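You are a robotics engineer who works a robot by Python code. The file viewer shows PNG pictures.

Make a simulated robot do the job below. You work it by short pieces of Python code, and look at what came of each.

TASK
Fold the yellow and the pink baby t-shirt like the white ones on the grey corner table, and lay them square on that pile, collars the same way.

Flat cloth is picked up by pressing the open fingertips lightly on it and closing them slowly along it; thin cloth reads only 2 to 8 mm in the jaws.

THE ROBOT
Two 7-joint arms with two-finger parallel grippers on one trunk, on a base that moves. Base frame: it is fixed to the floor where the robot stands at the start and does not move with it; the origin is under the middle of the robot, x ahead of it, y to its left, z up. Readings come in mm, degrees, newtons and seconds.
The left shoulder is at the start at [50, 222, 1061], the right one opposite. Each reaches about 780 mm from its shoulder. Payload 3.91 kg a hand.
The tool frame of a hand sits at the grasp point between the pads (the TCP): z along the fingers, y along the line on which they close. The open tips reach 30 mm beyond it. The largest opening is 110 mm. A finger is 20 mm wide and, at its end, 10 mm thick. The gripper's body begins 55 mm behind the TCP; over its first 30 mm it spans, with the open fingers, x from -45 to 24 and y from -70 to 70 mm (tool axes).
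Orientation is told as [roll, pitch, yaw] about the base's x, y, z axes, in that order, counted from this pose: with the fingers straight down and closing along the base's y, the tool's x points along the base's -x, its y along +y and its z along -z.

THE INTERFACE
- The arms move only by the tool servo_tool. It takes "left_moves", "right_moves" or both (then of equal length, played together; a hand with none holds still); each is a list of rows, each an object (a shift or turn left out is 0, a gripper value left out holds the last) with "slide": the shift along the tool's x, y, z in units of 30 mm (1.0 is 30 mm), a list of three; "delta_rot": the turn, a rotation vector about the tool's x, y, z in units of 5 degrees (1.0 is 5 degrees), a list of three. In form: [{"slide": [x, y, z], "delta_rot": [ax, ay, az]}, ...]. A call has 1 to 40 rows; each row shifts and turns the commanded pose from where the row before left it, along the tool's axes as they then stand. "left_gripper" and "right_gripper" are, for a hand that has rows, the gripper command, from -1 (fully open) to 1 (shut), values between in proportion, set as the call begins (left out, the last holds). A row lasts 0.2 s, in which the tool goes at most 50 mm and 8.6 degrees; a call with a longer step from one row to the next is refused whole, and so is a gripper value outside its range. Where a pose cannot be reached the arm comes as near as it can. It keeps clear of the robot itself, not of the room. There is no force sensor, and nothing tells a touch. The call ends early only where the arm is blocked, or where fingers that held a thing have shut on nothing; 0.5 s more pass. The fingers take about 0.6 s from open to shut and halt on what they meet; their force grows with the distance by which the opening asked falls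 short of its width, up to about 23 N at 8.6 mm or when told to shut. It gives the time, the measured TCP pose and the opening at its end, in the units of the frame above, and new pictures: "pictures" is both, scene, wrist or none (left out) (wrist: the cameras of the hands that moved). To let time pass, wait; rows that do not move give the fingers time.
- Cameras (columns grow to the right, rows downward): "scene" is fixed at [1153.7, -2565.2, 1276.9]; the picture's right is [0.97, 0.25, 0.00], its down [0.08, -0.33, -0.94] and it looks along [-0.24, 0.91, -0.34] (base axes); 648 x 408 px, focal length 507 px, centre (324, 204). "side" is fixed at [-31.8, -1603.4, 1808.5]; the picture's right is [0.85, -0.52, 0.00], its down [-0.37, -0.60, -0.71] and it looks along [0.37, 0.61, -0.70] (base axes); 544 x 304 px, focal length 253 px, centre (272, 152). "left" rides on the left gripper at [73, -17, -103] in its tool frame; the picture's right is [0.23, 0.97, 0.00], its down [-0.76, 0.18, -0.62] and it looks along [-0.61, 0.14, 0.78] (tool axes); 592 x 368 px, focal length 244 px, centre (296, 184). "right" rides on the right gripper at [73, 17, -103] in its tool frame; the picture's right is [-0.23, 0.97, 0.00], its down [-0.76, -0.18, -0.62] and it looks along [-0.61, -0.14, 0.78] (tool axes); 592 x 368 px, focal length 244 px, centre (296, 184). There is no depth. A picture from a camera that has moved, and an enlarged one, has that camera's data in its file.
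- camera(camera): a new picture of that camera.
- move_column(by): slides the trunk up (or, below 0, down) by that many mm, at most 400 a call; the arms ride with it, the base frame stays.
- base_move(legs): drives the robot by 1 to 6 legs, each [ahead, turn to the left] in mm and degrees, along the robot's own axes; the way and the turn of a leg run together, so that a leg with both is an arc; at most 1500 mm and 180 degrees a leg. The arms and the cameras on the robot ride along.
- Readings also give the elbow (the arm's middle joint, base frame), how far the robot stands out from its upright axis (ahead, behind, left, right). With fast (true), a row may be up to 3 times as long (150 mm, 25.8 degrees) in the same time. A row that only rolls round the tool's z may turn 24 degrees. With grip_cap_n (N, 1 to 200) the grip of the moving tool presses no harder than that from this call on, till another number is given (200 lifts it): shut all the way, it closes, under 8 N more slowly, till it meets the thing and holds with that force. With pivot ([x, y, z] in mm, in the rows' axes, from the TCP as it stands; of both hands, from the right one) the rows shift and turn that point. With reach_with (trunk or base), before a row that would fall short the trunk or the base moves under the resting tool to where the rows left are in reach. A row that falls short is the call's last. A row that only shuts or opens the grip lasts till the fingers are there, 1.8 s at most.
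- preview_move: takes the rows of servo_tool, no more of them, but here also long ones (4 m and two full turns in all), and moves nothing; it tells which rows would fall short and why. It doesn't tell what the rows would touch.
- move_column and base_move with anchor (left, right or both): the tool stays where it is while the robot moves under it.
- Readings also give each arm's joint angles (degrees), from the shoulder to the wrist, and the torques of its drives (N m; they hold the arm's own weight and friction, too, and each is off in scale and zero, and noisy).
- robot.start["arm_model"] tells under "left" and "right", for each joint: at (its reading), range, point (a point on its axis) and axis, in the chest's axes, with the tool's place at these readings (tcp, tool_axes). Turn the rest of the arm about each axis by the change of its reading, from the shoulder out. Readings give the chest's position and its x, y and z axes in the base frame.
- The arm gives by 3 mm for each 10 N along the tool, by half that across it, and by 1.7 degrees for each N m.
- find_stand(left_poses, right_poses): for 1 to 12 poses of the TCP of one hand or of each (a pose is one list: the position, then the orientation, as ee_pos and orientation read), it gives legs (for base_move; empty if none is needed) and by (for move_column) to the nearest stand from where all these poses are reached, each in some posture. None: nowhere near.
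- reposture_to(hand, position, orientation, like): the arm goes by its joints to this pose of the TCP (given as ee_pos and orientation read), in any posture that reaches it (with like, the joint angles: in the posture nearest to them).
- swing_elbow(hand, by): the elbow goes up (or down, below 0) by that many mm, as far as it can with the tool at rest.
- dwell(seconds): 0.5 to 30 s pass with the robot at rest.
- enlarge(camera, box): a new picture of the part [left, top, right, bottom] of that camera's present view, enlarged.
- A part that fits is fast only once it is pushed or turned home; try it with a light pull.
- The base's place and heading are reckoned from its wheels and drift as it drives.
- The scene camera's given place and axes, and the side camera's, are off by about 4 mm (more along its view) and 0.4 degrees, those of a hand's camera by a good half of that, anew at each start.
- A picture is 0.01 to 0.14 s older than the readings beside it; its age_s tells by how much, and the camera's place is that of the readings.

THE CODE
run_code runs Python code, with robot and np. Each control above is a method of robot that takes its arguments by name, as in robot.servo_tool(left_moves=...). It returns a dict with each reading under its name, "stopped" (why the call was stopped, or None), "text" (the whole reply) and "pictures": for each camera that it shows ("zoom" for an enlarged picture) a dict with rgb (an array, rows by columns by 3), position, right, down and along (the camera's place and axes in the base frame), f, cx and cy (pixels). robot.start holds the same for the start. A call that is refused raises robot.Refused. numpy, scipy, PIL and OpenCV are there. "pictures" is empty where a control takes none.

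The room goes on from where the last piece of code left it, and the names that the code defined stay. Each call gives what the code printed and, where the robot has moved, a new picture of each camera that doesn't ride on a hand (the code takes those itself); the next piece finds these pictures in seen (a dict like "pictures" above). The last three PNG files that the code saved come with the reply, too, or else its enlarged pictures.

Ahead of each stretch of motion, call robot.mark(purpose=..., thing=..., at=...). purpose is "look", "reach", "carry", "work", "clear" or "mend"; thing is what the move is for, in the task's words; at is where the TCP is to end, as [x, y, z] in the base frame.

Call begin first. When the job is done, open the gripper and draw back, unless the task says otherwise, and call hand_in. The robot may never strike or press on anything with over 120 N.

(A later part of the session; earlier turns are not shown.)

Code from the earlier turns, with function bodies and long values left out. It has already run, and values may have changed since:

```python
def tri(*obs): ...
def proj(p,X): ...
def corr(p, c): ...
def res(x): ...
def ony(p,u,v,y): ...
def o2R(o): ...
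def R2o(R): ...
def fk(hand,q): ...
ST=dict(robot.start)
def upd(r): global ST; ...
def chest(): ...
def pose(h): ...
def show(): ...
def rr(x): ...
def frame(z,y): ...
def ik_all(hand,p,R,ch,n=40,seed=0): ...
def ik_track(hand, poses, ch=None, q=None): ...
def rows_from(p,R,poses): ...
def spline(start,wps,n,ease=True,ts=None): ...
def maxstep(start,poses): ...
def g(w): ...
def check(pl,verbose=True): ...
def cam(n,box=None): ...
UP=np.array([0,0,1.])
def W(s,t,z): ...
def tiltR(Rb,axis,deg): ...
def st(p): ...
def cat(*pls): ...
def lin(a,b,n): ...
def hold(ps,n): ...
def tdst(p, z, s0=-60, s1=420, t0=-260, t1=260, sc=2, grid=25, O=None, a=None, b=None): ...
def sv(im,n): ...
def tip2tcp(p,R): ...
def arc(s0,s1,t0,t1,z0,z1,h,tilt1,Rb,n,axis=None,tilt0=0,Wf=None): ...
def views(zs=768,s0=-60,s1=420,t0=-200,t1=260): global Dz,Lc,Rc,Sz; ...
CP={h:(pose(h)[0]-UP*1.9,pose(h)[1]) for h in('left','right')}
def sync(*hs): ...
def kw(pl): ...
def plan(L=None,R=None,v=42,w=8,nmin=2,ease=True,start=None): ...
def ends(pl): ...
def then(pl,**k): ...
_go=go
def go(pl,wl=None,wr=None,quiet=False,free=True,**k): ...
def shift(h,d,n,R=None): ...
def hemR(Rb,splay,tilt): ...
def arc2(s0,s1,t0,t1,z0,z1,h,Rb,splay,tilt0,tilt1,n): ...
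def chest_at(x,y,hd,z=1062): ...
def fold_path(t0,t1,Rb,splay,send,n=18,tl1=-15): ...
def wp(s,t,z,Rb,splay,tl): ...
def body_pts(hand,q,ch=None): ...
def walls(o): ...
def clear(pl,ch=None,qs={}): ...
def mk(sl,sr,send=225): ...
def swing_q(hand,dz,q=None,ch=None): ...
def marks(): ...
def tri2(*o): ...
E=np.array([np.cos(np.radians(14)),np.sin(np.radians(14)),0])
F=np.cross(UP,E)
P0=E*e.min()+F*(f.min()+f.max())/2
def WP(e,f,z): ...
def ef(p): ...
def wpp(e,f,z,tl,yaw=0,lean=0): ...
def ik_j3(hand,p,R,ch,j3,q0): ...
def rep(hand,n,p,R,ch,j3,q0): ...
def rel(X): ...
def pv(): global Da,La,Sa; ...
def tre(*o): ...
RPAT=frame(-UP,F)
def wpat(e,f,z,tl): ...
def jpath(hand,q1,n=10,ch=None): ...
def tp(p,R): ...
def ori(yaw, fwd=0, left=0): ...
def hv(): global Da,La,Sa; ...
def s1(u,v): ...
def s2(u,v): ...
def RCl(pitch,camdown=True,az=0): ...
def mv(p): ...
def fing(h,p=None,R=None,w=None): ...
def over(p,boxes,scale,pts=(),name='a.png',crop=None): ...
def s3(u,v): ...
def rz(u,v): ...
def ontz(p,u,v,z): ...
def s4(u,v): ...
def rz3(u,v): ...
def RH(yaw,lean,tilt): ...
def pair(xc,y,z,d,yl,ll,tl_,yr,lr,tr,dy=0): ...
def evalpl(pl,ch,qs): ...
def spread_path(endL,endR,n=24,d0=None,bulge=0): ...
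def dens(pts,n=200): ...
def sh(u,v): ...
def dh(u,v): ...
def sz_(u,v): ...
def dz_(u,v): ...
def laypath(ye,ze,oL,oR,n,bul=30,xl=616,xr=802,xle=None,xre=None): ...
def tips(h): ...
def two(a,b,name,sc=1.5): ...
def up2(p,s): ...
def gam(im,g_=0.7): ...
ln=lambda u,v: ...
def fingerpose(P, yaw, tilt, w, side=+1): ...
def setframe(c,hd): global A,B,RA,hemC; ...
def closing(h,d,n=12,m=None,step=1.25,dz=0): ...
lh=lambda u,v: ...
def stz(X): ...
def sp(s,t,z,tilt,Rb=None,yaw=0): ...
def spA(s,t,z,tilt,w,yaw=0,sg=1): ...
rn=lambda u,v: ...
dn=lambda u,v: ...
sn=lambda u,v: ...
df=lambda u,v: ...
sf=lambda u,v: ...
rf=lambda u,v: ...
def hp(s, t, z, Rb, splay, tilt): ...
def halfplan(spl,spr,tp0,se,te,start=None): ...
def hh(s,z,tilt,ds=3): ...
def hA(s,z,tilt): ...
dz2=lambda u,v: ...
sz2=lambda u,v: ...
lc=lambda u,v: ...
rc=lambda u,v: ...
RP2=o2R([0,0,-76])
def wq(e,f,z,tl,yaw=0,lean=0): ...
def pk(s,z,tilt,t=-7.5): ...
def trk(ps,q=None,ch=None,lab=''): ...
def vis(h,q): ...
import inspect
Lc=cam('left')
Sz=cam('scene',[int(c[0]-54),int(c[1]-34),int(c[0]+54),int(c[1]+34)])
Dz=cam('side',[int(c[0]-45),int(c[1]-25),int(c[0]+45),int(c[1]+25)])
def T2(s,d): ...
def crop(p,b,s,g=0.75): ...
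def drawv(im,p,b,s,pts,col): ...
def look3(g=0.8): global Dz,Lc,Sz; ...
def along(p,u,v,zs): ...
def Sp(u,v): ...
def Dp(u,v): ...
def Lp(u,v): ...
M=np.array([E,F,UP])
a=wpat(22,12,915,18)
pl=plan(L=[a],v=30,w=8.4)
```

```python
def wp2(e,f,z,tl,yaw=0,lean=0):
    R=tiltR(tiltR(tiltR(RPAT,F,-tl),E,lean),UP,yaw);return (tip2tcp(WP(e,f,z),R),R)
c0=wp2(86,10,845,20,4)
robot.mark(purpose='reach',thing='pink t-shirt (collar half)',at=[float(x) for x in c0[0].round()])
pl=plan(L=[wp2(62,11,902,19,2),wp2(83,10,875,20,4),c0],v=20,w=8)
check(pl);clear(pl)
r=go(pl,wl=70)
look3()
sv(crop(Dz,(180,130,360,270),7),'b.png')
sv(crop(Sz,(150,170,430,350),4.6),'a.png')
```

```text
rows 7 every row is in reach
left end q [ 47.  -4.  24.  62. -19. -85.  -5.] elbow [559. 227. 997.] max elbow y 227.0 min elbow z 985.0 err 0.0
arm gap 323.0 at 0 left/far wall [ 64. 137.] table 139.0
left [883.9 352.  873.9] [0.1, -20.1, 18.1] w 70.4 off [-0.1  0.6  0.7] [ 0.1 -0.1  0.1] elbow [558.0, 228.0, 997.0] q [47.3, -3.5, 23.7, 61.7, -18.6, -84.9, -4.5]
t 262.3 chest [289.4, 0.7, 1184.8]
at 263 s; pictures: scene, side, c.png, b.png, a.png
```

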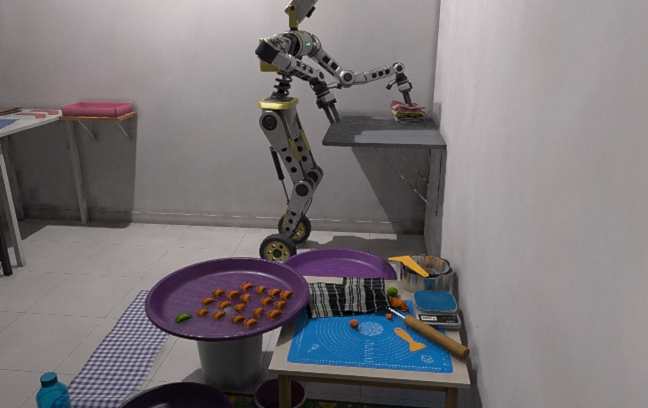

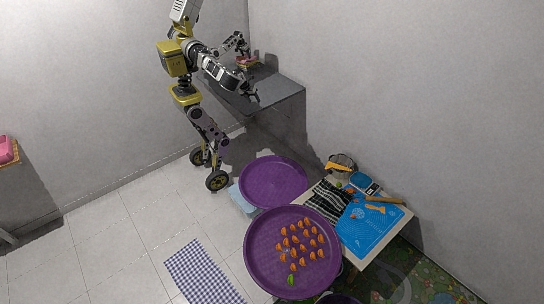

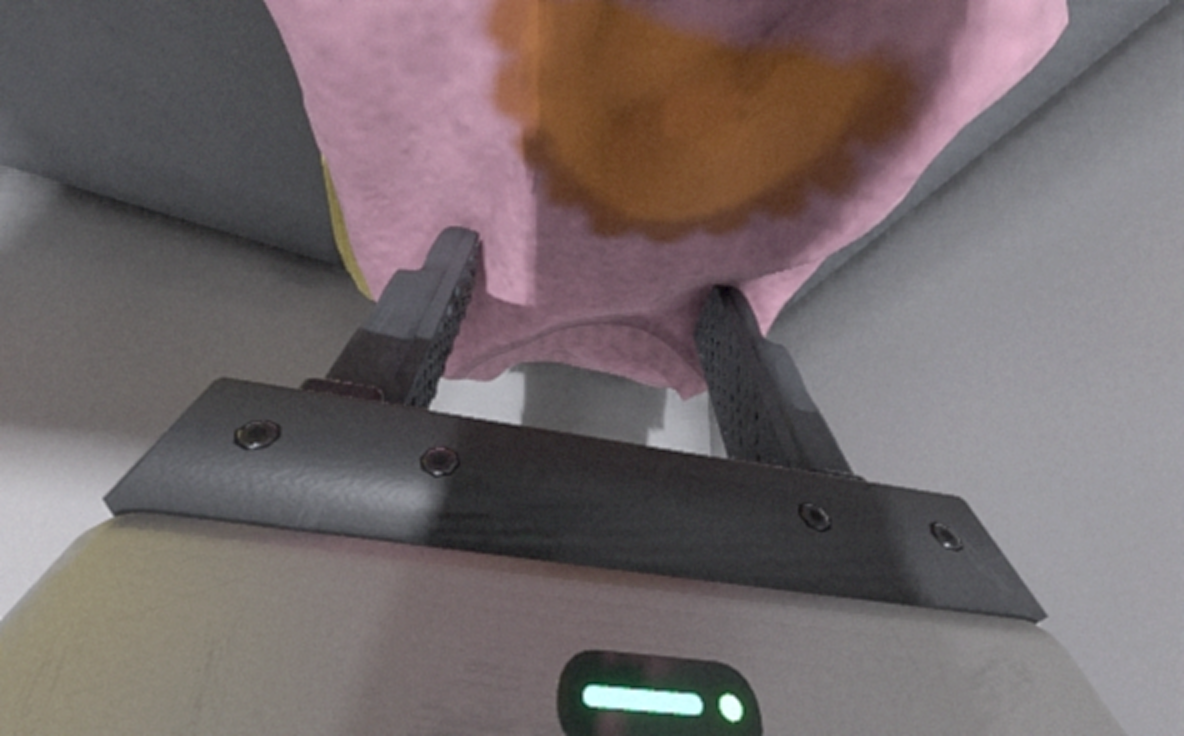

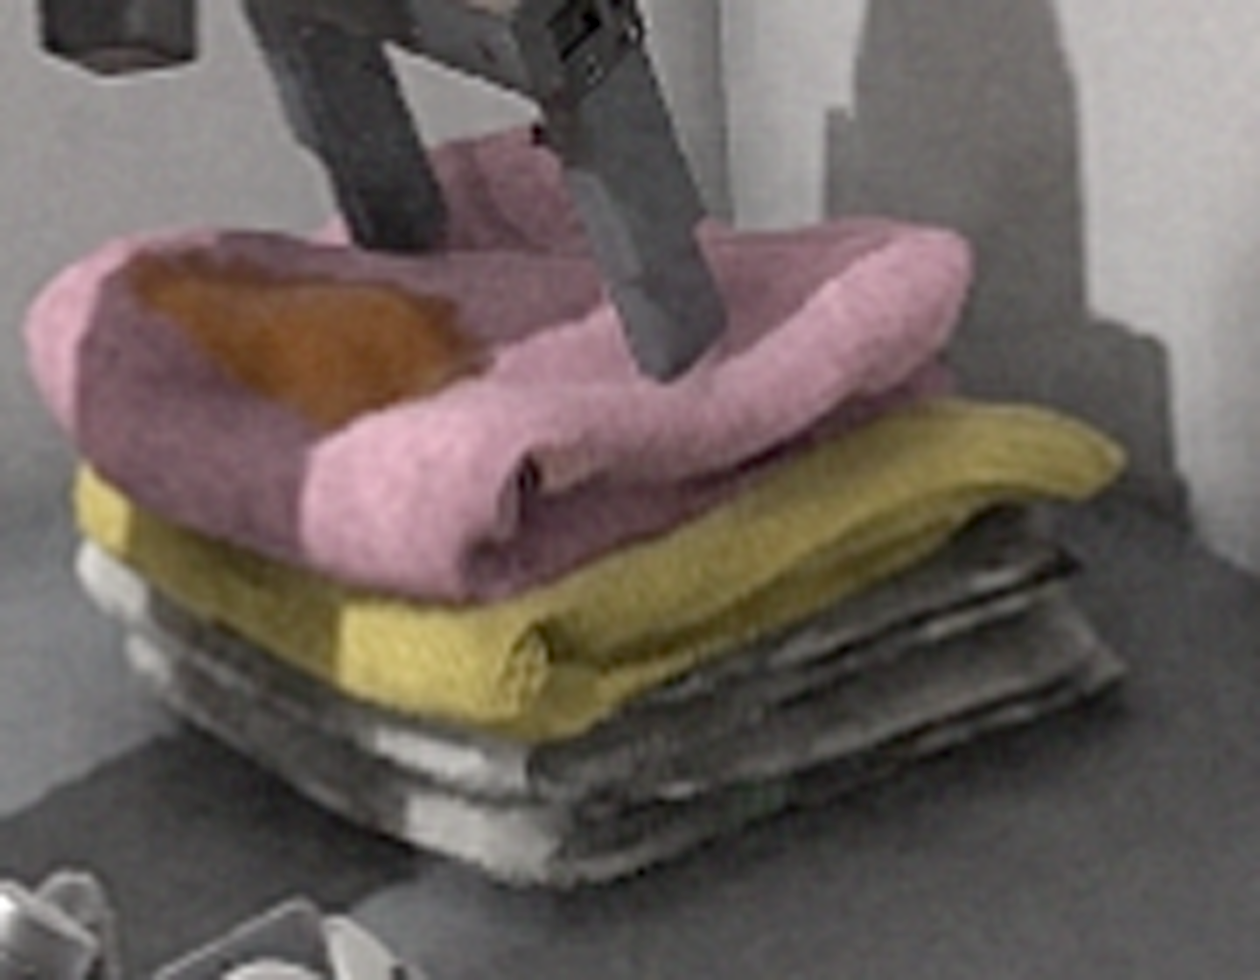

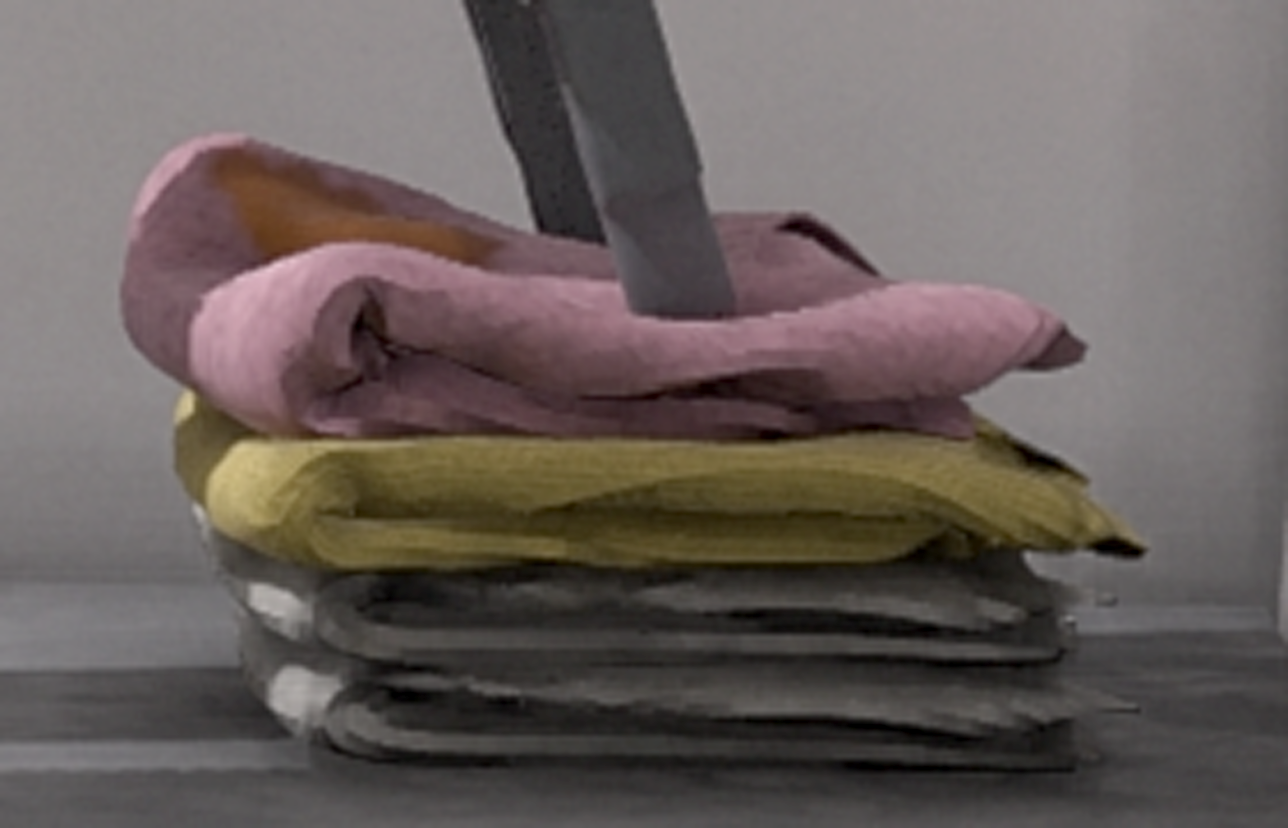

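```python
c1=wp2(106,-4,843,20,-11)
robot.mark(purpose='work',thing='pink t-shirt (square and smooth it on the pile)',at=[float(x) for x in c1[0].round()])
pl=plan(L=[wp2(88,9,843,20,3),c1],v=7,w=3.5)
check(pl);clear(pl)
r=go(pl)
look3()
sv(crop(Dz,(180,130,360,270),7),'b.png')
sv(crop(Sz,(150,170,430,350),4.6),'a.png')
```

```text
rows 6 every row is in reach
left end q [ 52.  -0.  23.  52. -12. -82. -18.] elbow [ 572.  245. 1015.] max elbow y 245.0 min elbow z 998.0 err 0.0
arm gap 324.0 at 0 left/far wall [ 64. 116.] table 139.0
left [906.4 345.2 870.7] [0.3, -19.9, 2.7] w 70.4 off [ 0.1 -0.1 -0.5] [ 0.3  0.1 -0.2] elbow [572.0, 246.0, 1015.0] q [51.8, -0.2, 22.4, 51.5, -12.1, -81.5, -17.8]
t 264.6 chest [289.5, 0.8, 1184.7]
at 265 s; pictures: scene, side, c.png, b.png, a.png
```

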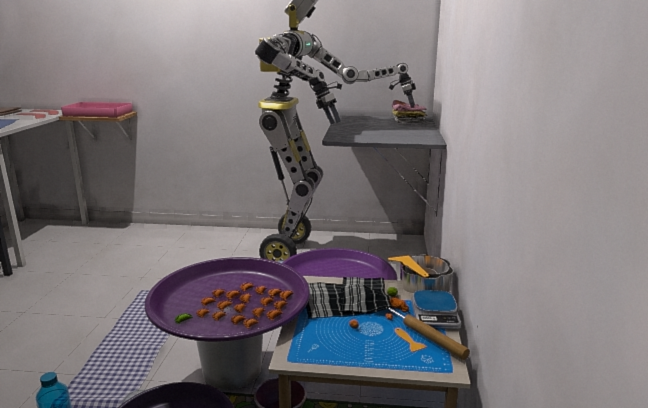

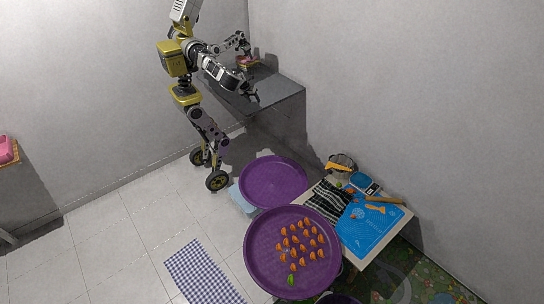

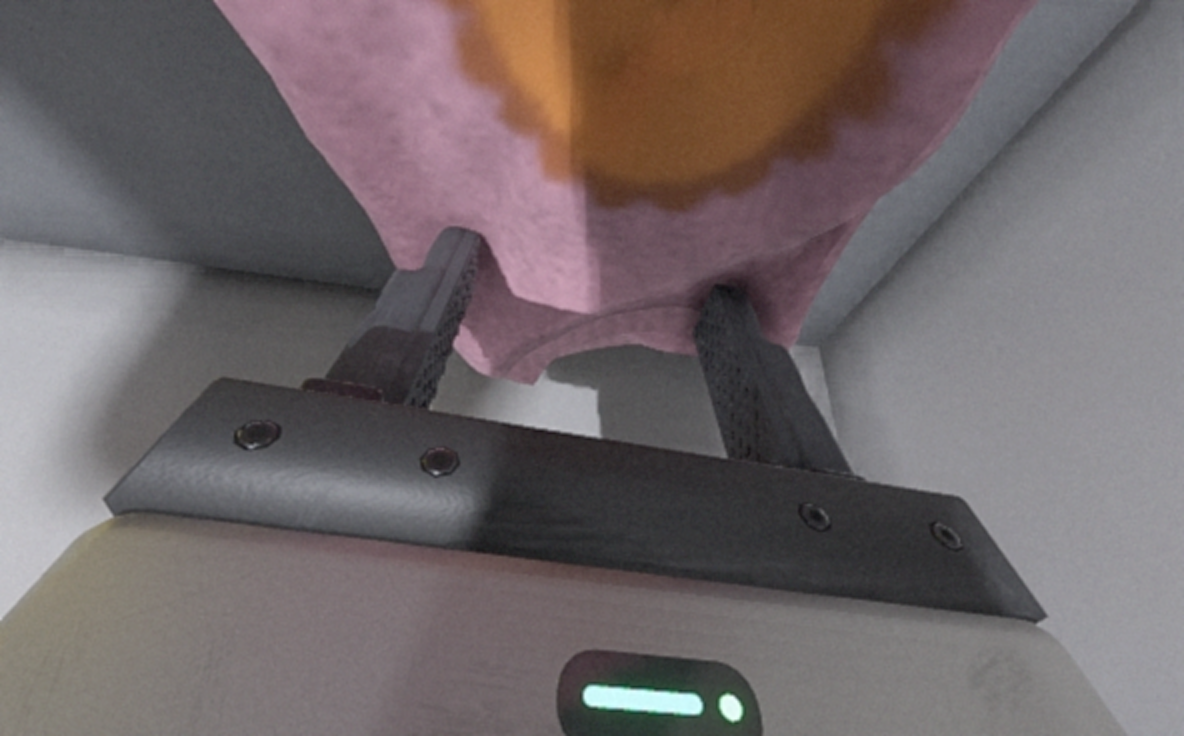

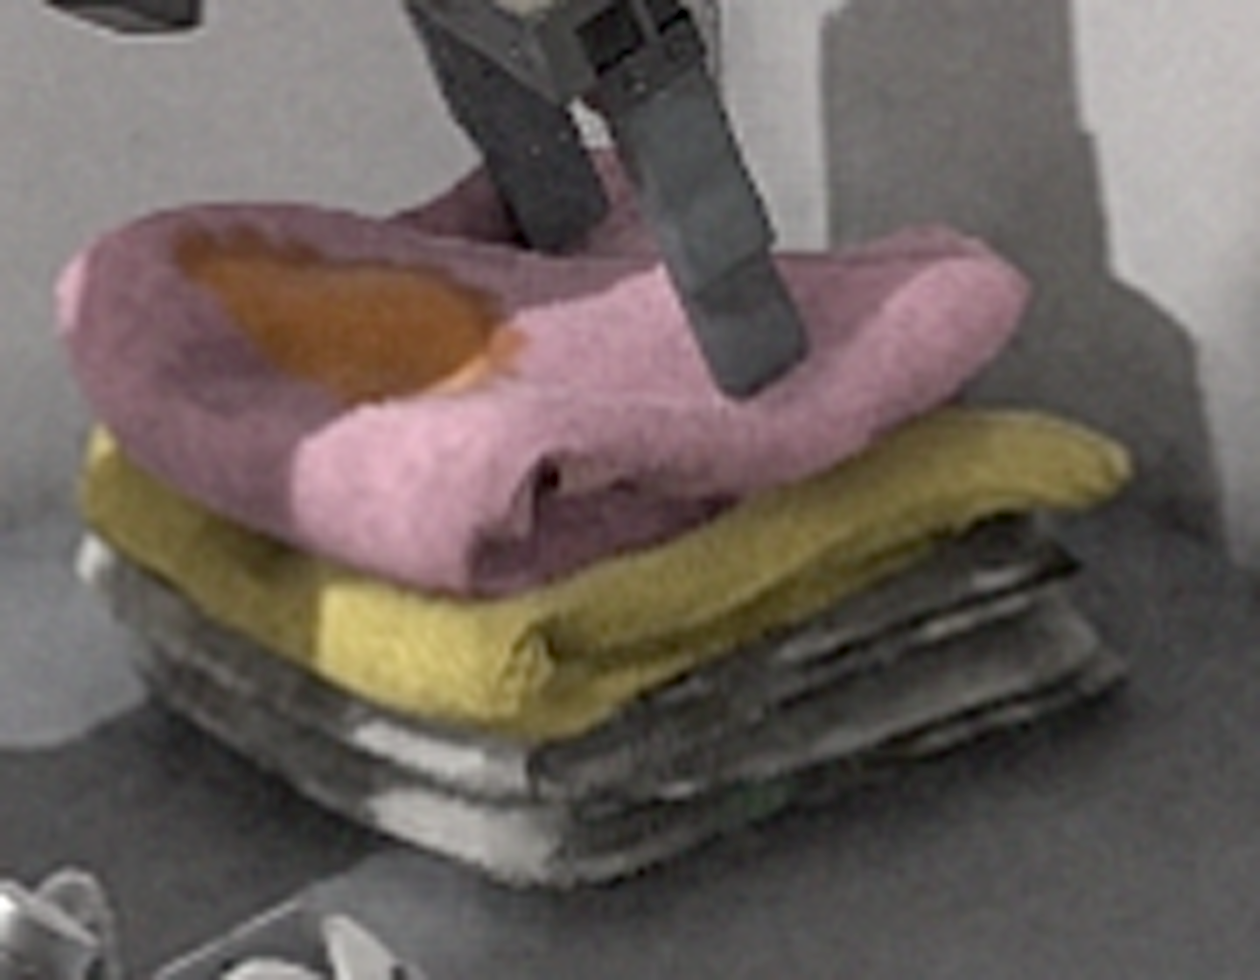

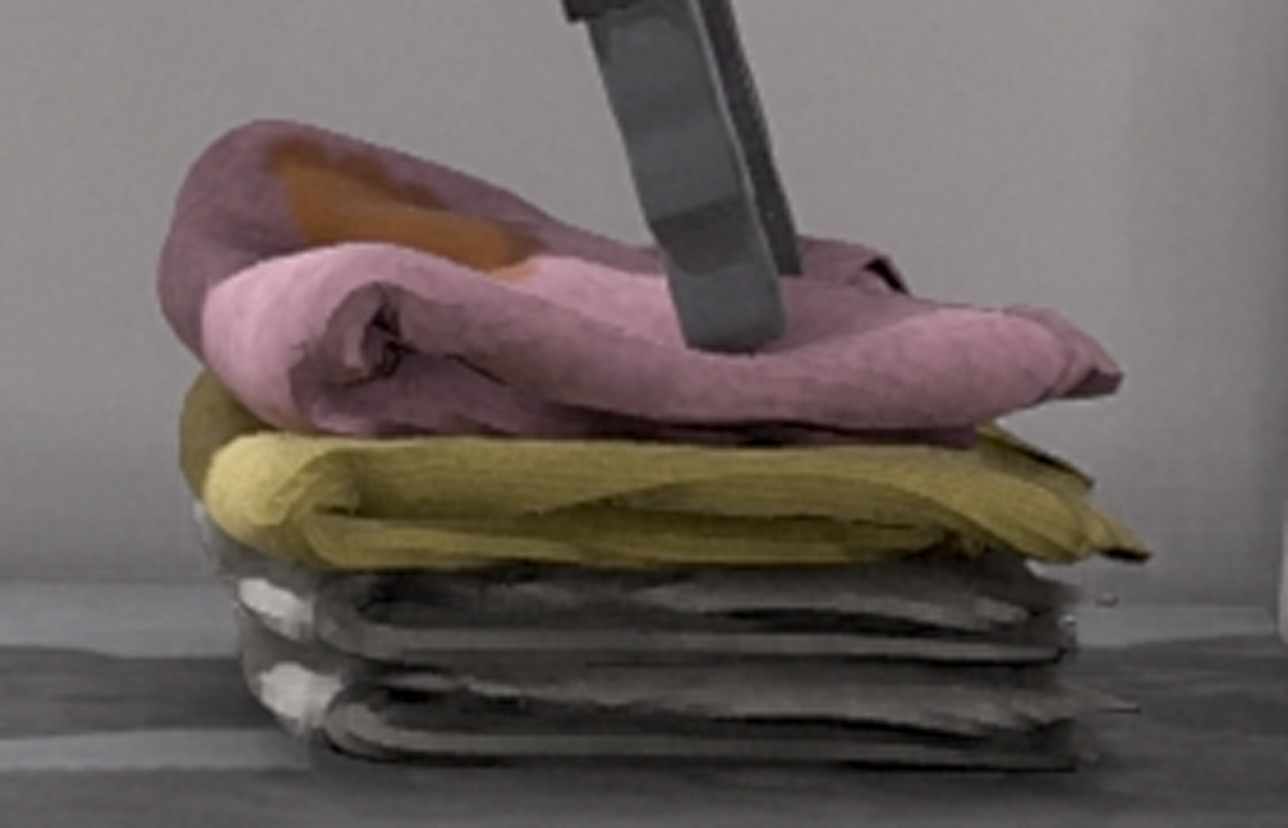

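```python
print('collar right pt',tre(Sp(1122,378),Dp(1028,288)))
print('collar right inner',tre(Sp(1050,310),Dp(950,228),Lp(535,382)))
print('print left',tre(Sp(272,155),Dp(175,248)))
print('nose right hole top',tre(Sp(385,290),Dp(548,462)))
print('collar left',tre(Sp(880,258),Dp(610,150)))
sv(tdst(Lc,848,20,220,-110,110,4,25,P0,E,F),'a.png')
```

```text
collar right pt (array([175.7, -41.9, 835.8]), [0.5, 0.5])
collar right inner (array([164.3, -27.8, 847. ]), [1.4, 2.0, 1.3])
print left (array([ 13.1,  35.6, 870.1]), [0.8, 0.8])
nose right hole top (array([ 22.7, -66.8, 856.6]), [0.5, 0.5])
collar left (array([141.9,  50.7, 846.7]), [0.2, 0.2])
at 265 s; pictures: a.png
```

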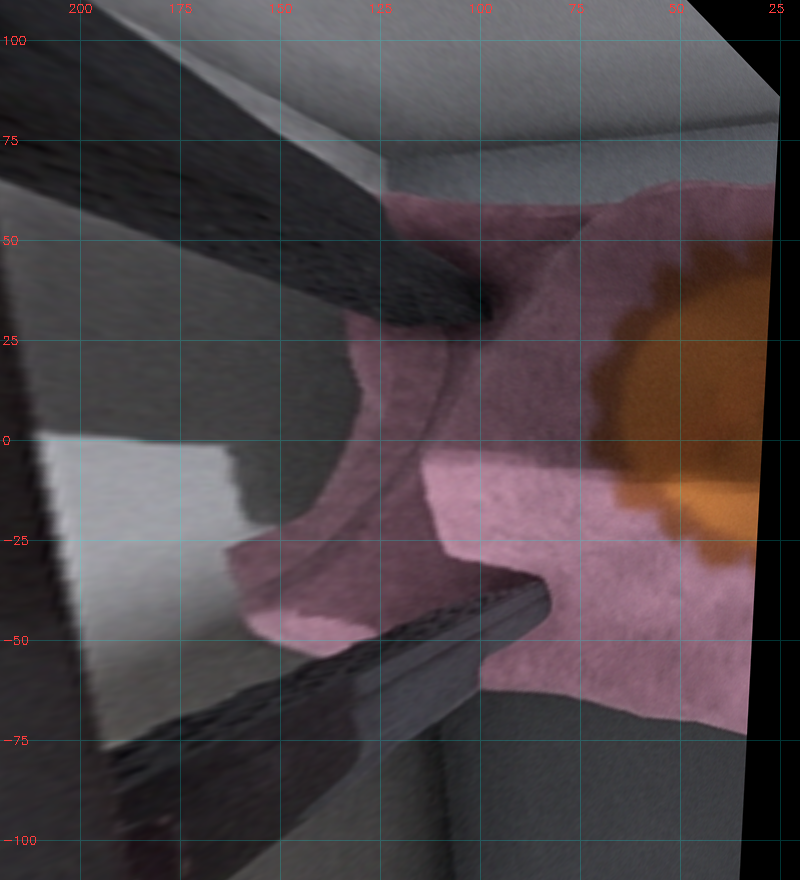

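```python
c2=wp2(115,-3,841.5,20,-20,-1.5)
robot.mark(purpose='work',thing='pink t-shirt (square and smooth it on the pile)',at=[float(x) for x in c2[0].round()])
pl=plan(L=[c2],v=5,w=3,nmin=4)
check(pl);clear(pl)
r=go(pl,wl=86)
a=wp2(30,8,912,18,-3)
robot.mark(purpose='reach',thing='pink t-shirt (raised fold)',at=[float(x) for x in a[0].round()])
pl=plan(L=[wp2(112,-3,872,20,-19),wp2(80,2,903,19,-11),a],v=24,w=8)
check(pl);clear(pl)
r=go(pl)
look3()
sv(tdst(Lc,850,-50,230,-120,120,4,25,P0,E,F),'c.png')
sv(crop(Dz,(180,130,360,270),7),'b.png')
sv(crop(Sz,(150,170,430,350),4.6),'a.png')
```

```text
rows 4 every row is in reach
left end q [ 55.   3.  23.  44.  -7. -80. -27.] elbow [ 580.  263. 1032.] max elbow y 263.0 min elbow z 1018.0 err 0.0
arm gap 324.0 at 0 left/far wall [ 56. 106.] table 139.0
left [914.5 350.8 869.9] [-1.7, -20.4, -5.2] w 86.2 off [-0.4 -0.   0.2] [-0.1 -0.4  0.2] elbow [579.0, 262.0, 1030.0] q [55.1, 2.8, 23.3, 44.6, -6.7, -80.0, -27.3]
t 266.2 chest [289.4, 0.8, 1184.7]
rows 7 every row is in reach
left end q [  44.   -6.   22.   84.  -17. -105.  -15.] elbow [546. 214. 983.] max elbow y 259.0 min elbow z 983.0 err 0.0
arm gap 323.0 at 6 left/far wall [ 58. 108.] table 139.0
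left [831.  337.4 940.8] [-0.3, -17.7, 11.0] w 86.2 off [0.2 0.  0.3] [-0.3  0.2 -0.1] elbow [548.0, 212.0, 984.0] q [44.1, -6.4, 22.4, 83.8, -17.8, -105.2, -15.4]
t 268.5 chest [289.5, 0.8, 1184.5]
at 268 s; pictures: scene, side, c.png, b.png, a.png
```

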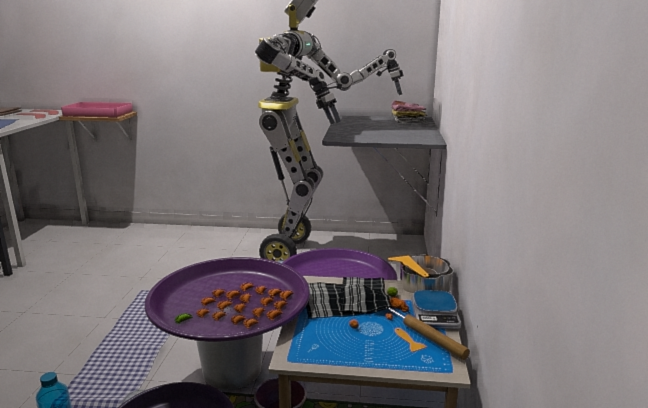

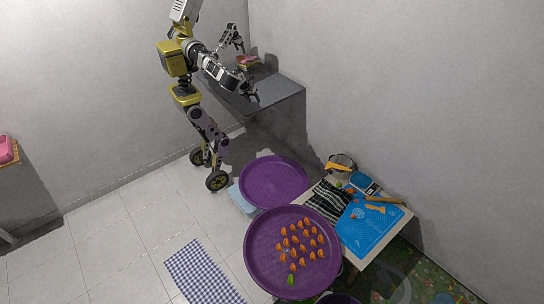

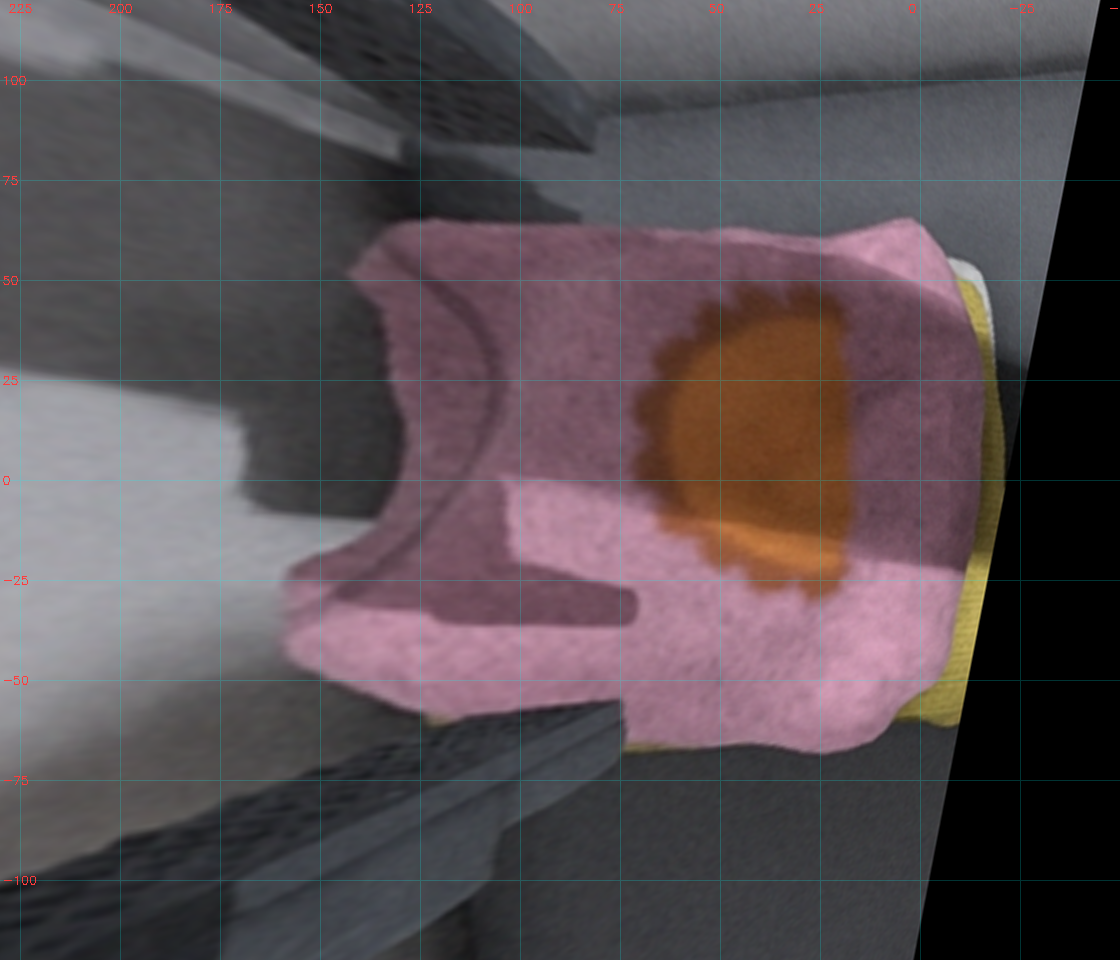

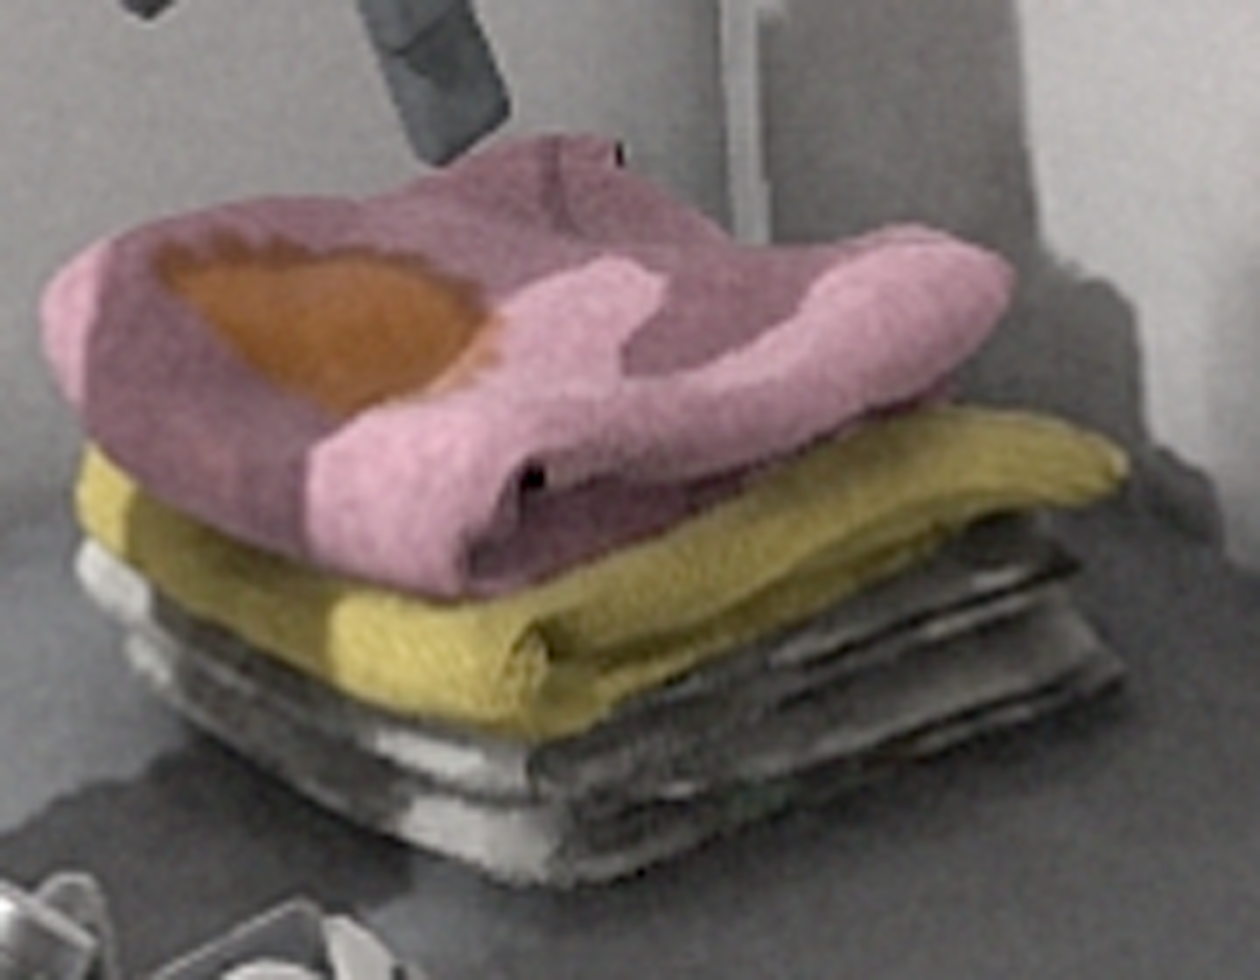

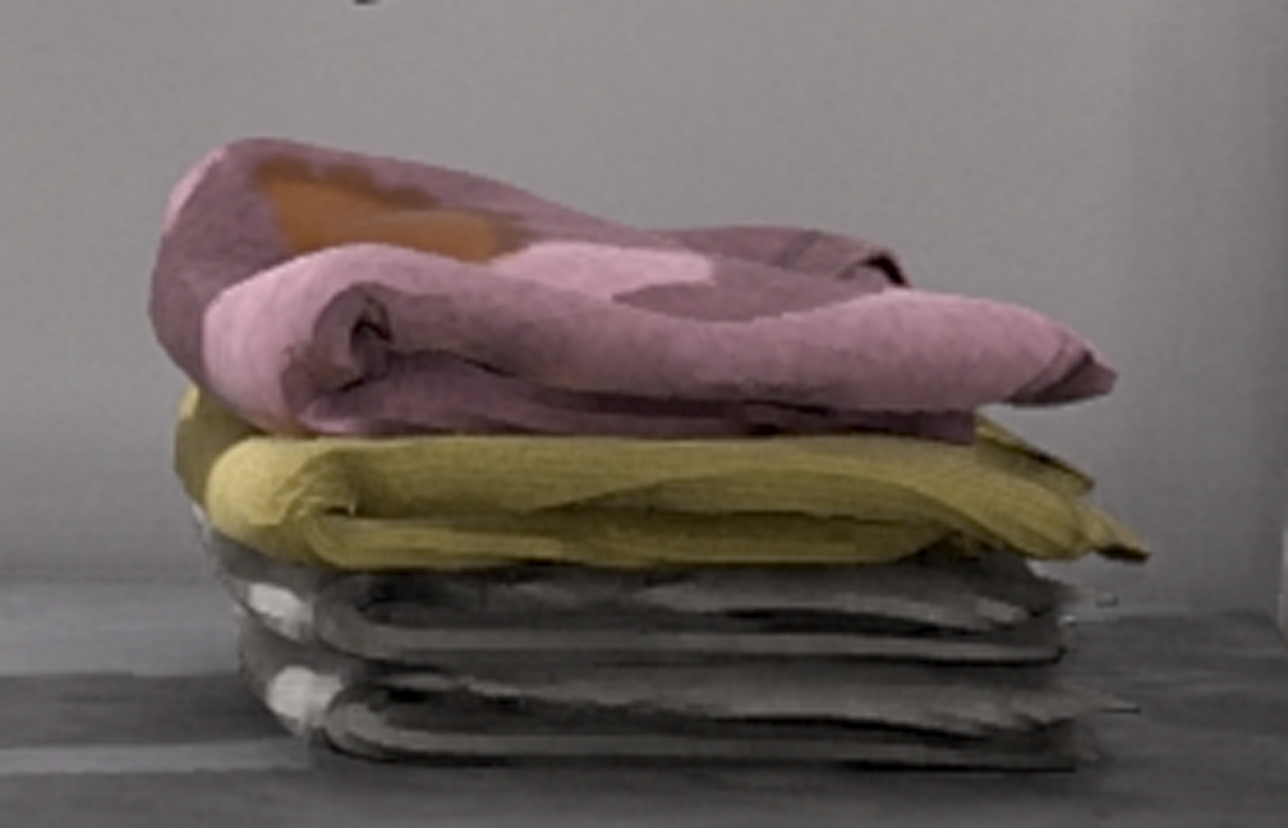

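```python
e1=wp2(32,1,839,20,-3,-1)
robot.mark(purpose='work',thing='pink t-shirt (press its fold flat)',at=[float(x) for x in e1[0].round()])
pl=plan(L=[wp2(10,1,890,19,-1),wp2(11,1,866,20,0),wp2(19,1,845,20,-1,-1),e1],v=13,w=5)
check(pl);clear(pl)
for P_,R_ in pl['left']: print(ef(P_+30*R_[:,2]))
r=go(pl,wl=74)
look3()
sv(crop(Dz,(180,130,360,270),7),'b.png')
sv(crop(Sz,(150,170,430,350),4.6),'a.png')
```

```text
rows 11 every row is in reach
left end q [ 37.  -8.  24.  80. -15. -92. -14.] elbow [520. 204. 958.] max elbow y 209.0 min elbow z 953.0 err 0.0
arm gap 320.0 at 5 left/far wall [ 68. 190.] table 131.0
[ 25.7   6.4 909. ]
[ 20.1   4.4 904.4]
[ 14.4   2.5 898.4]
[ 10.2   1.1 890.6]
[9.000e+00 6.000e-01 8.807e+02]
[ 10.4   0.9 869.3]
[ 12.8   1.  857.8]
[ 16.5   1.  848.4]
[ 21.7   1.  842.8]
[ 27.4   1.  840.3]
[ 32.   1. 839.]
left [833.4 332.1 867. ] [-0.9, -20.0, 11.2] w 74.3 off [ 0.   0.8 -0.2] [ 0.2  0.  -0.1] elbow [520.0, 206.0, 958.0] q [36.6, -7.4, 23.5, 80.3, -14.8, -92.2, -14.2]
t 271.0 chest [289.4, 0.7, 1184.5]
at 271 s; pictures: scene, side, c.png, b.png, a.png
```

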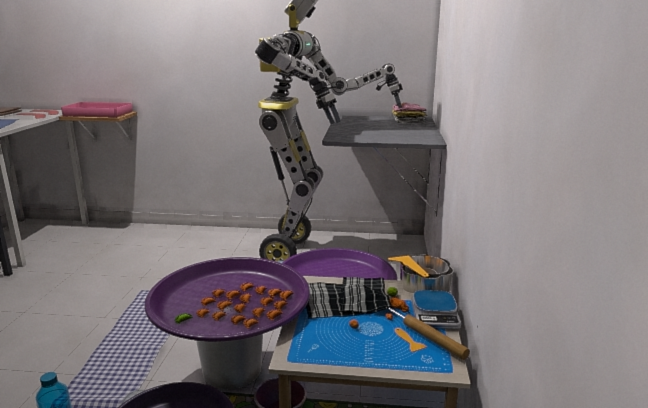

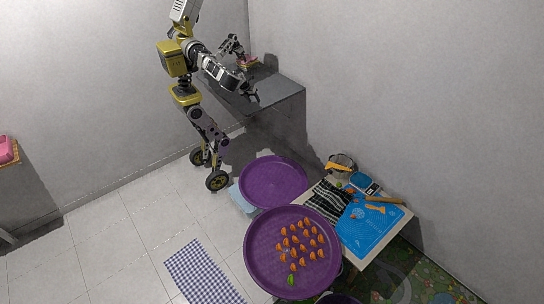

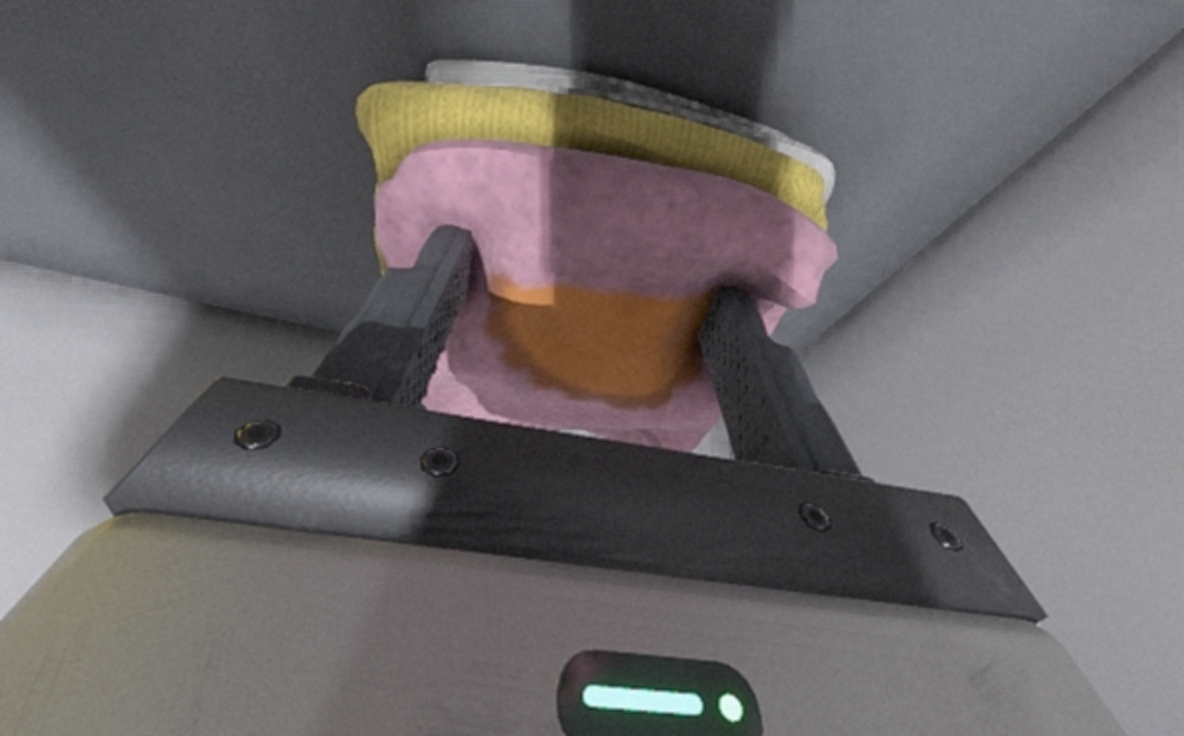

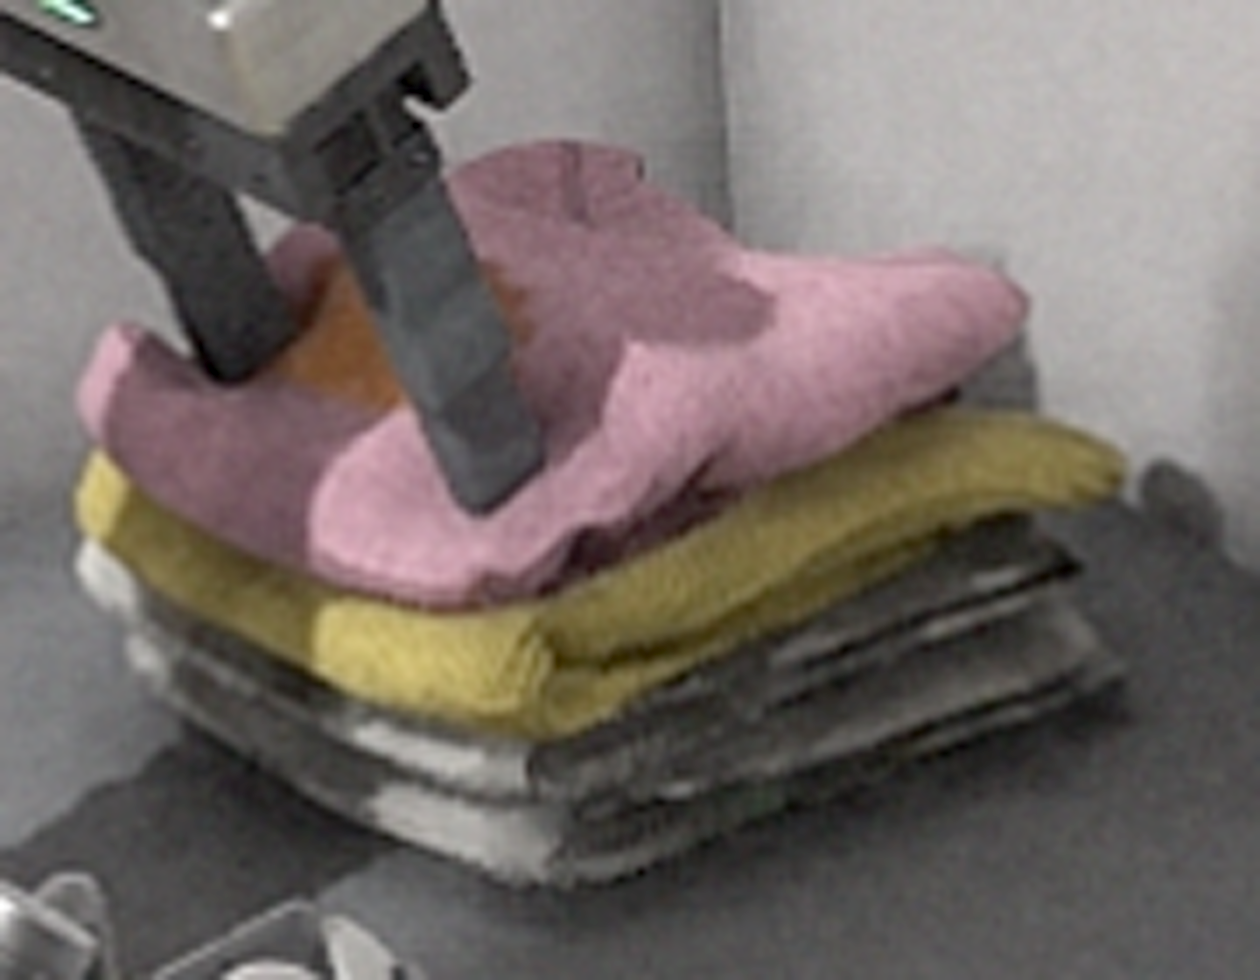

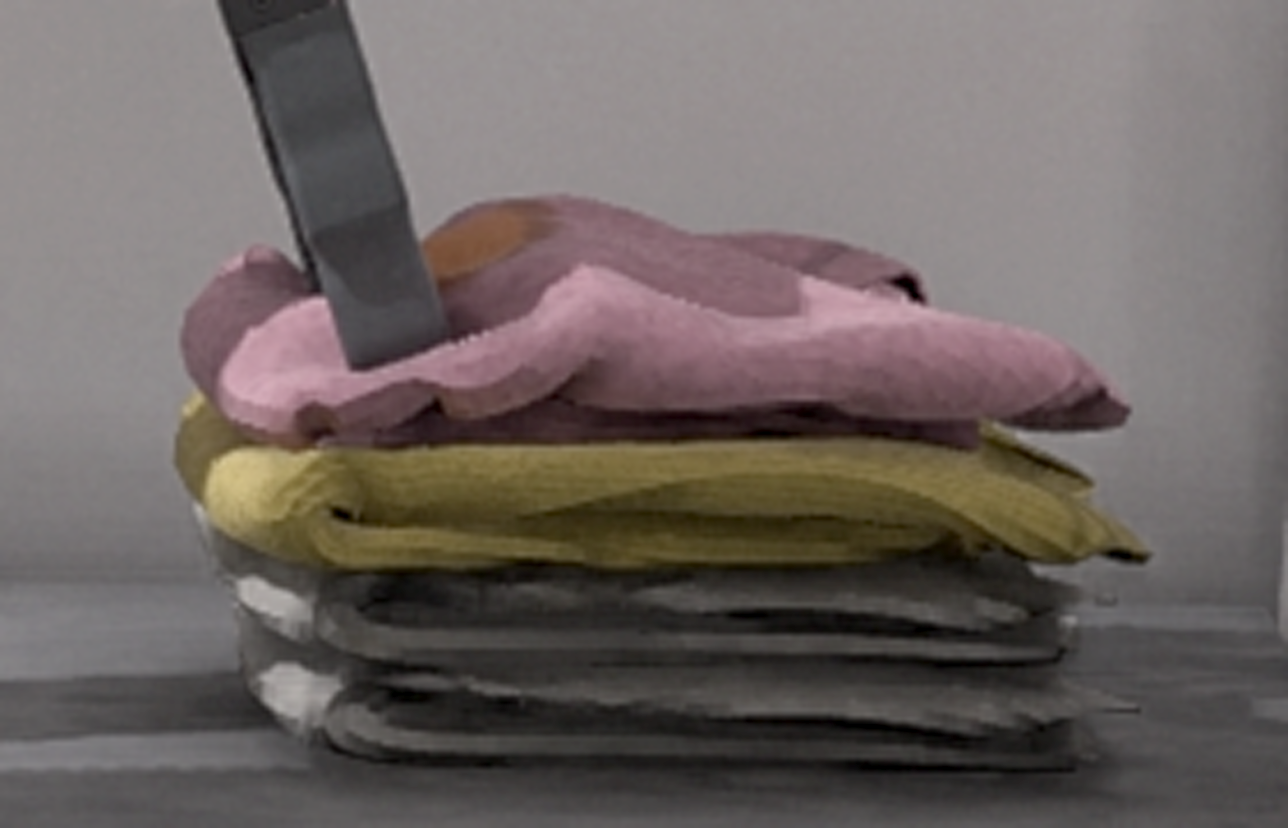

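```python
a=wp2(52,2,895,19,-2)
robot.mark(purpose='work',thing='pink t-shirt (smooth it)',at=[float(x) for x in a[0].round()])
pl=plan(L=[wp2(33,1,862,20,-3),a],v=18,w=5)
check(pl);clear(pl)
r=go(pl)
look3()
sv(tdst(Lc,850,-50,230,-120,120,4,25,P0,E,F),'c.png')
sv(crop(Dz,(180,130,360,270),7),'b.png')
sv(crop(Sz,(150,170,430,350),4.6),'a.png')
```

```text
rows 5 every row is in reach
left end q [ 45.  -6.  22.  77. -18. -99. -12.] elbow [551. 215. 988.] max elbow y 215.0 min elbow z 960.0 err 0.0
arm gap 322.0 at 1 left/far wall [ 71. 169.] table 138.0
left [853.  336.6 923.8] [0.1, -19.1, 12.1] w 74.3 off [-0.1  0.   0.4] [ 0.1 -0.1  0.1] elbow [551.0, 215.0, 988.0] q [45.0, -5.8, 21.9, 77.3, -17.5, -98.7, -12.2]
t 272.9 chest [289.5, 0.7, 1184.5]
at 273 s; pictures: scene, side, c.png, b.png, a.png
```

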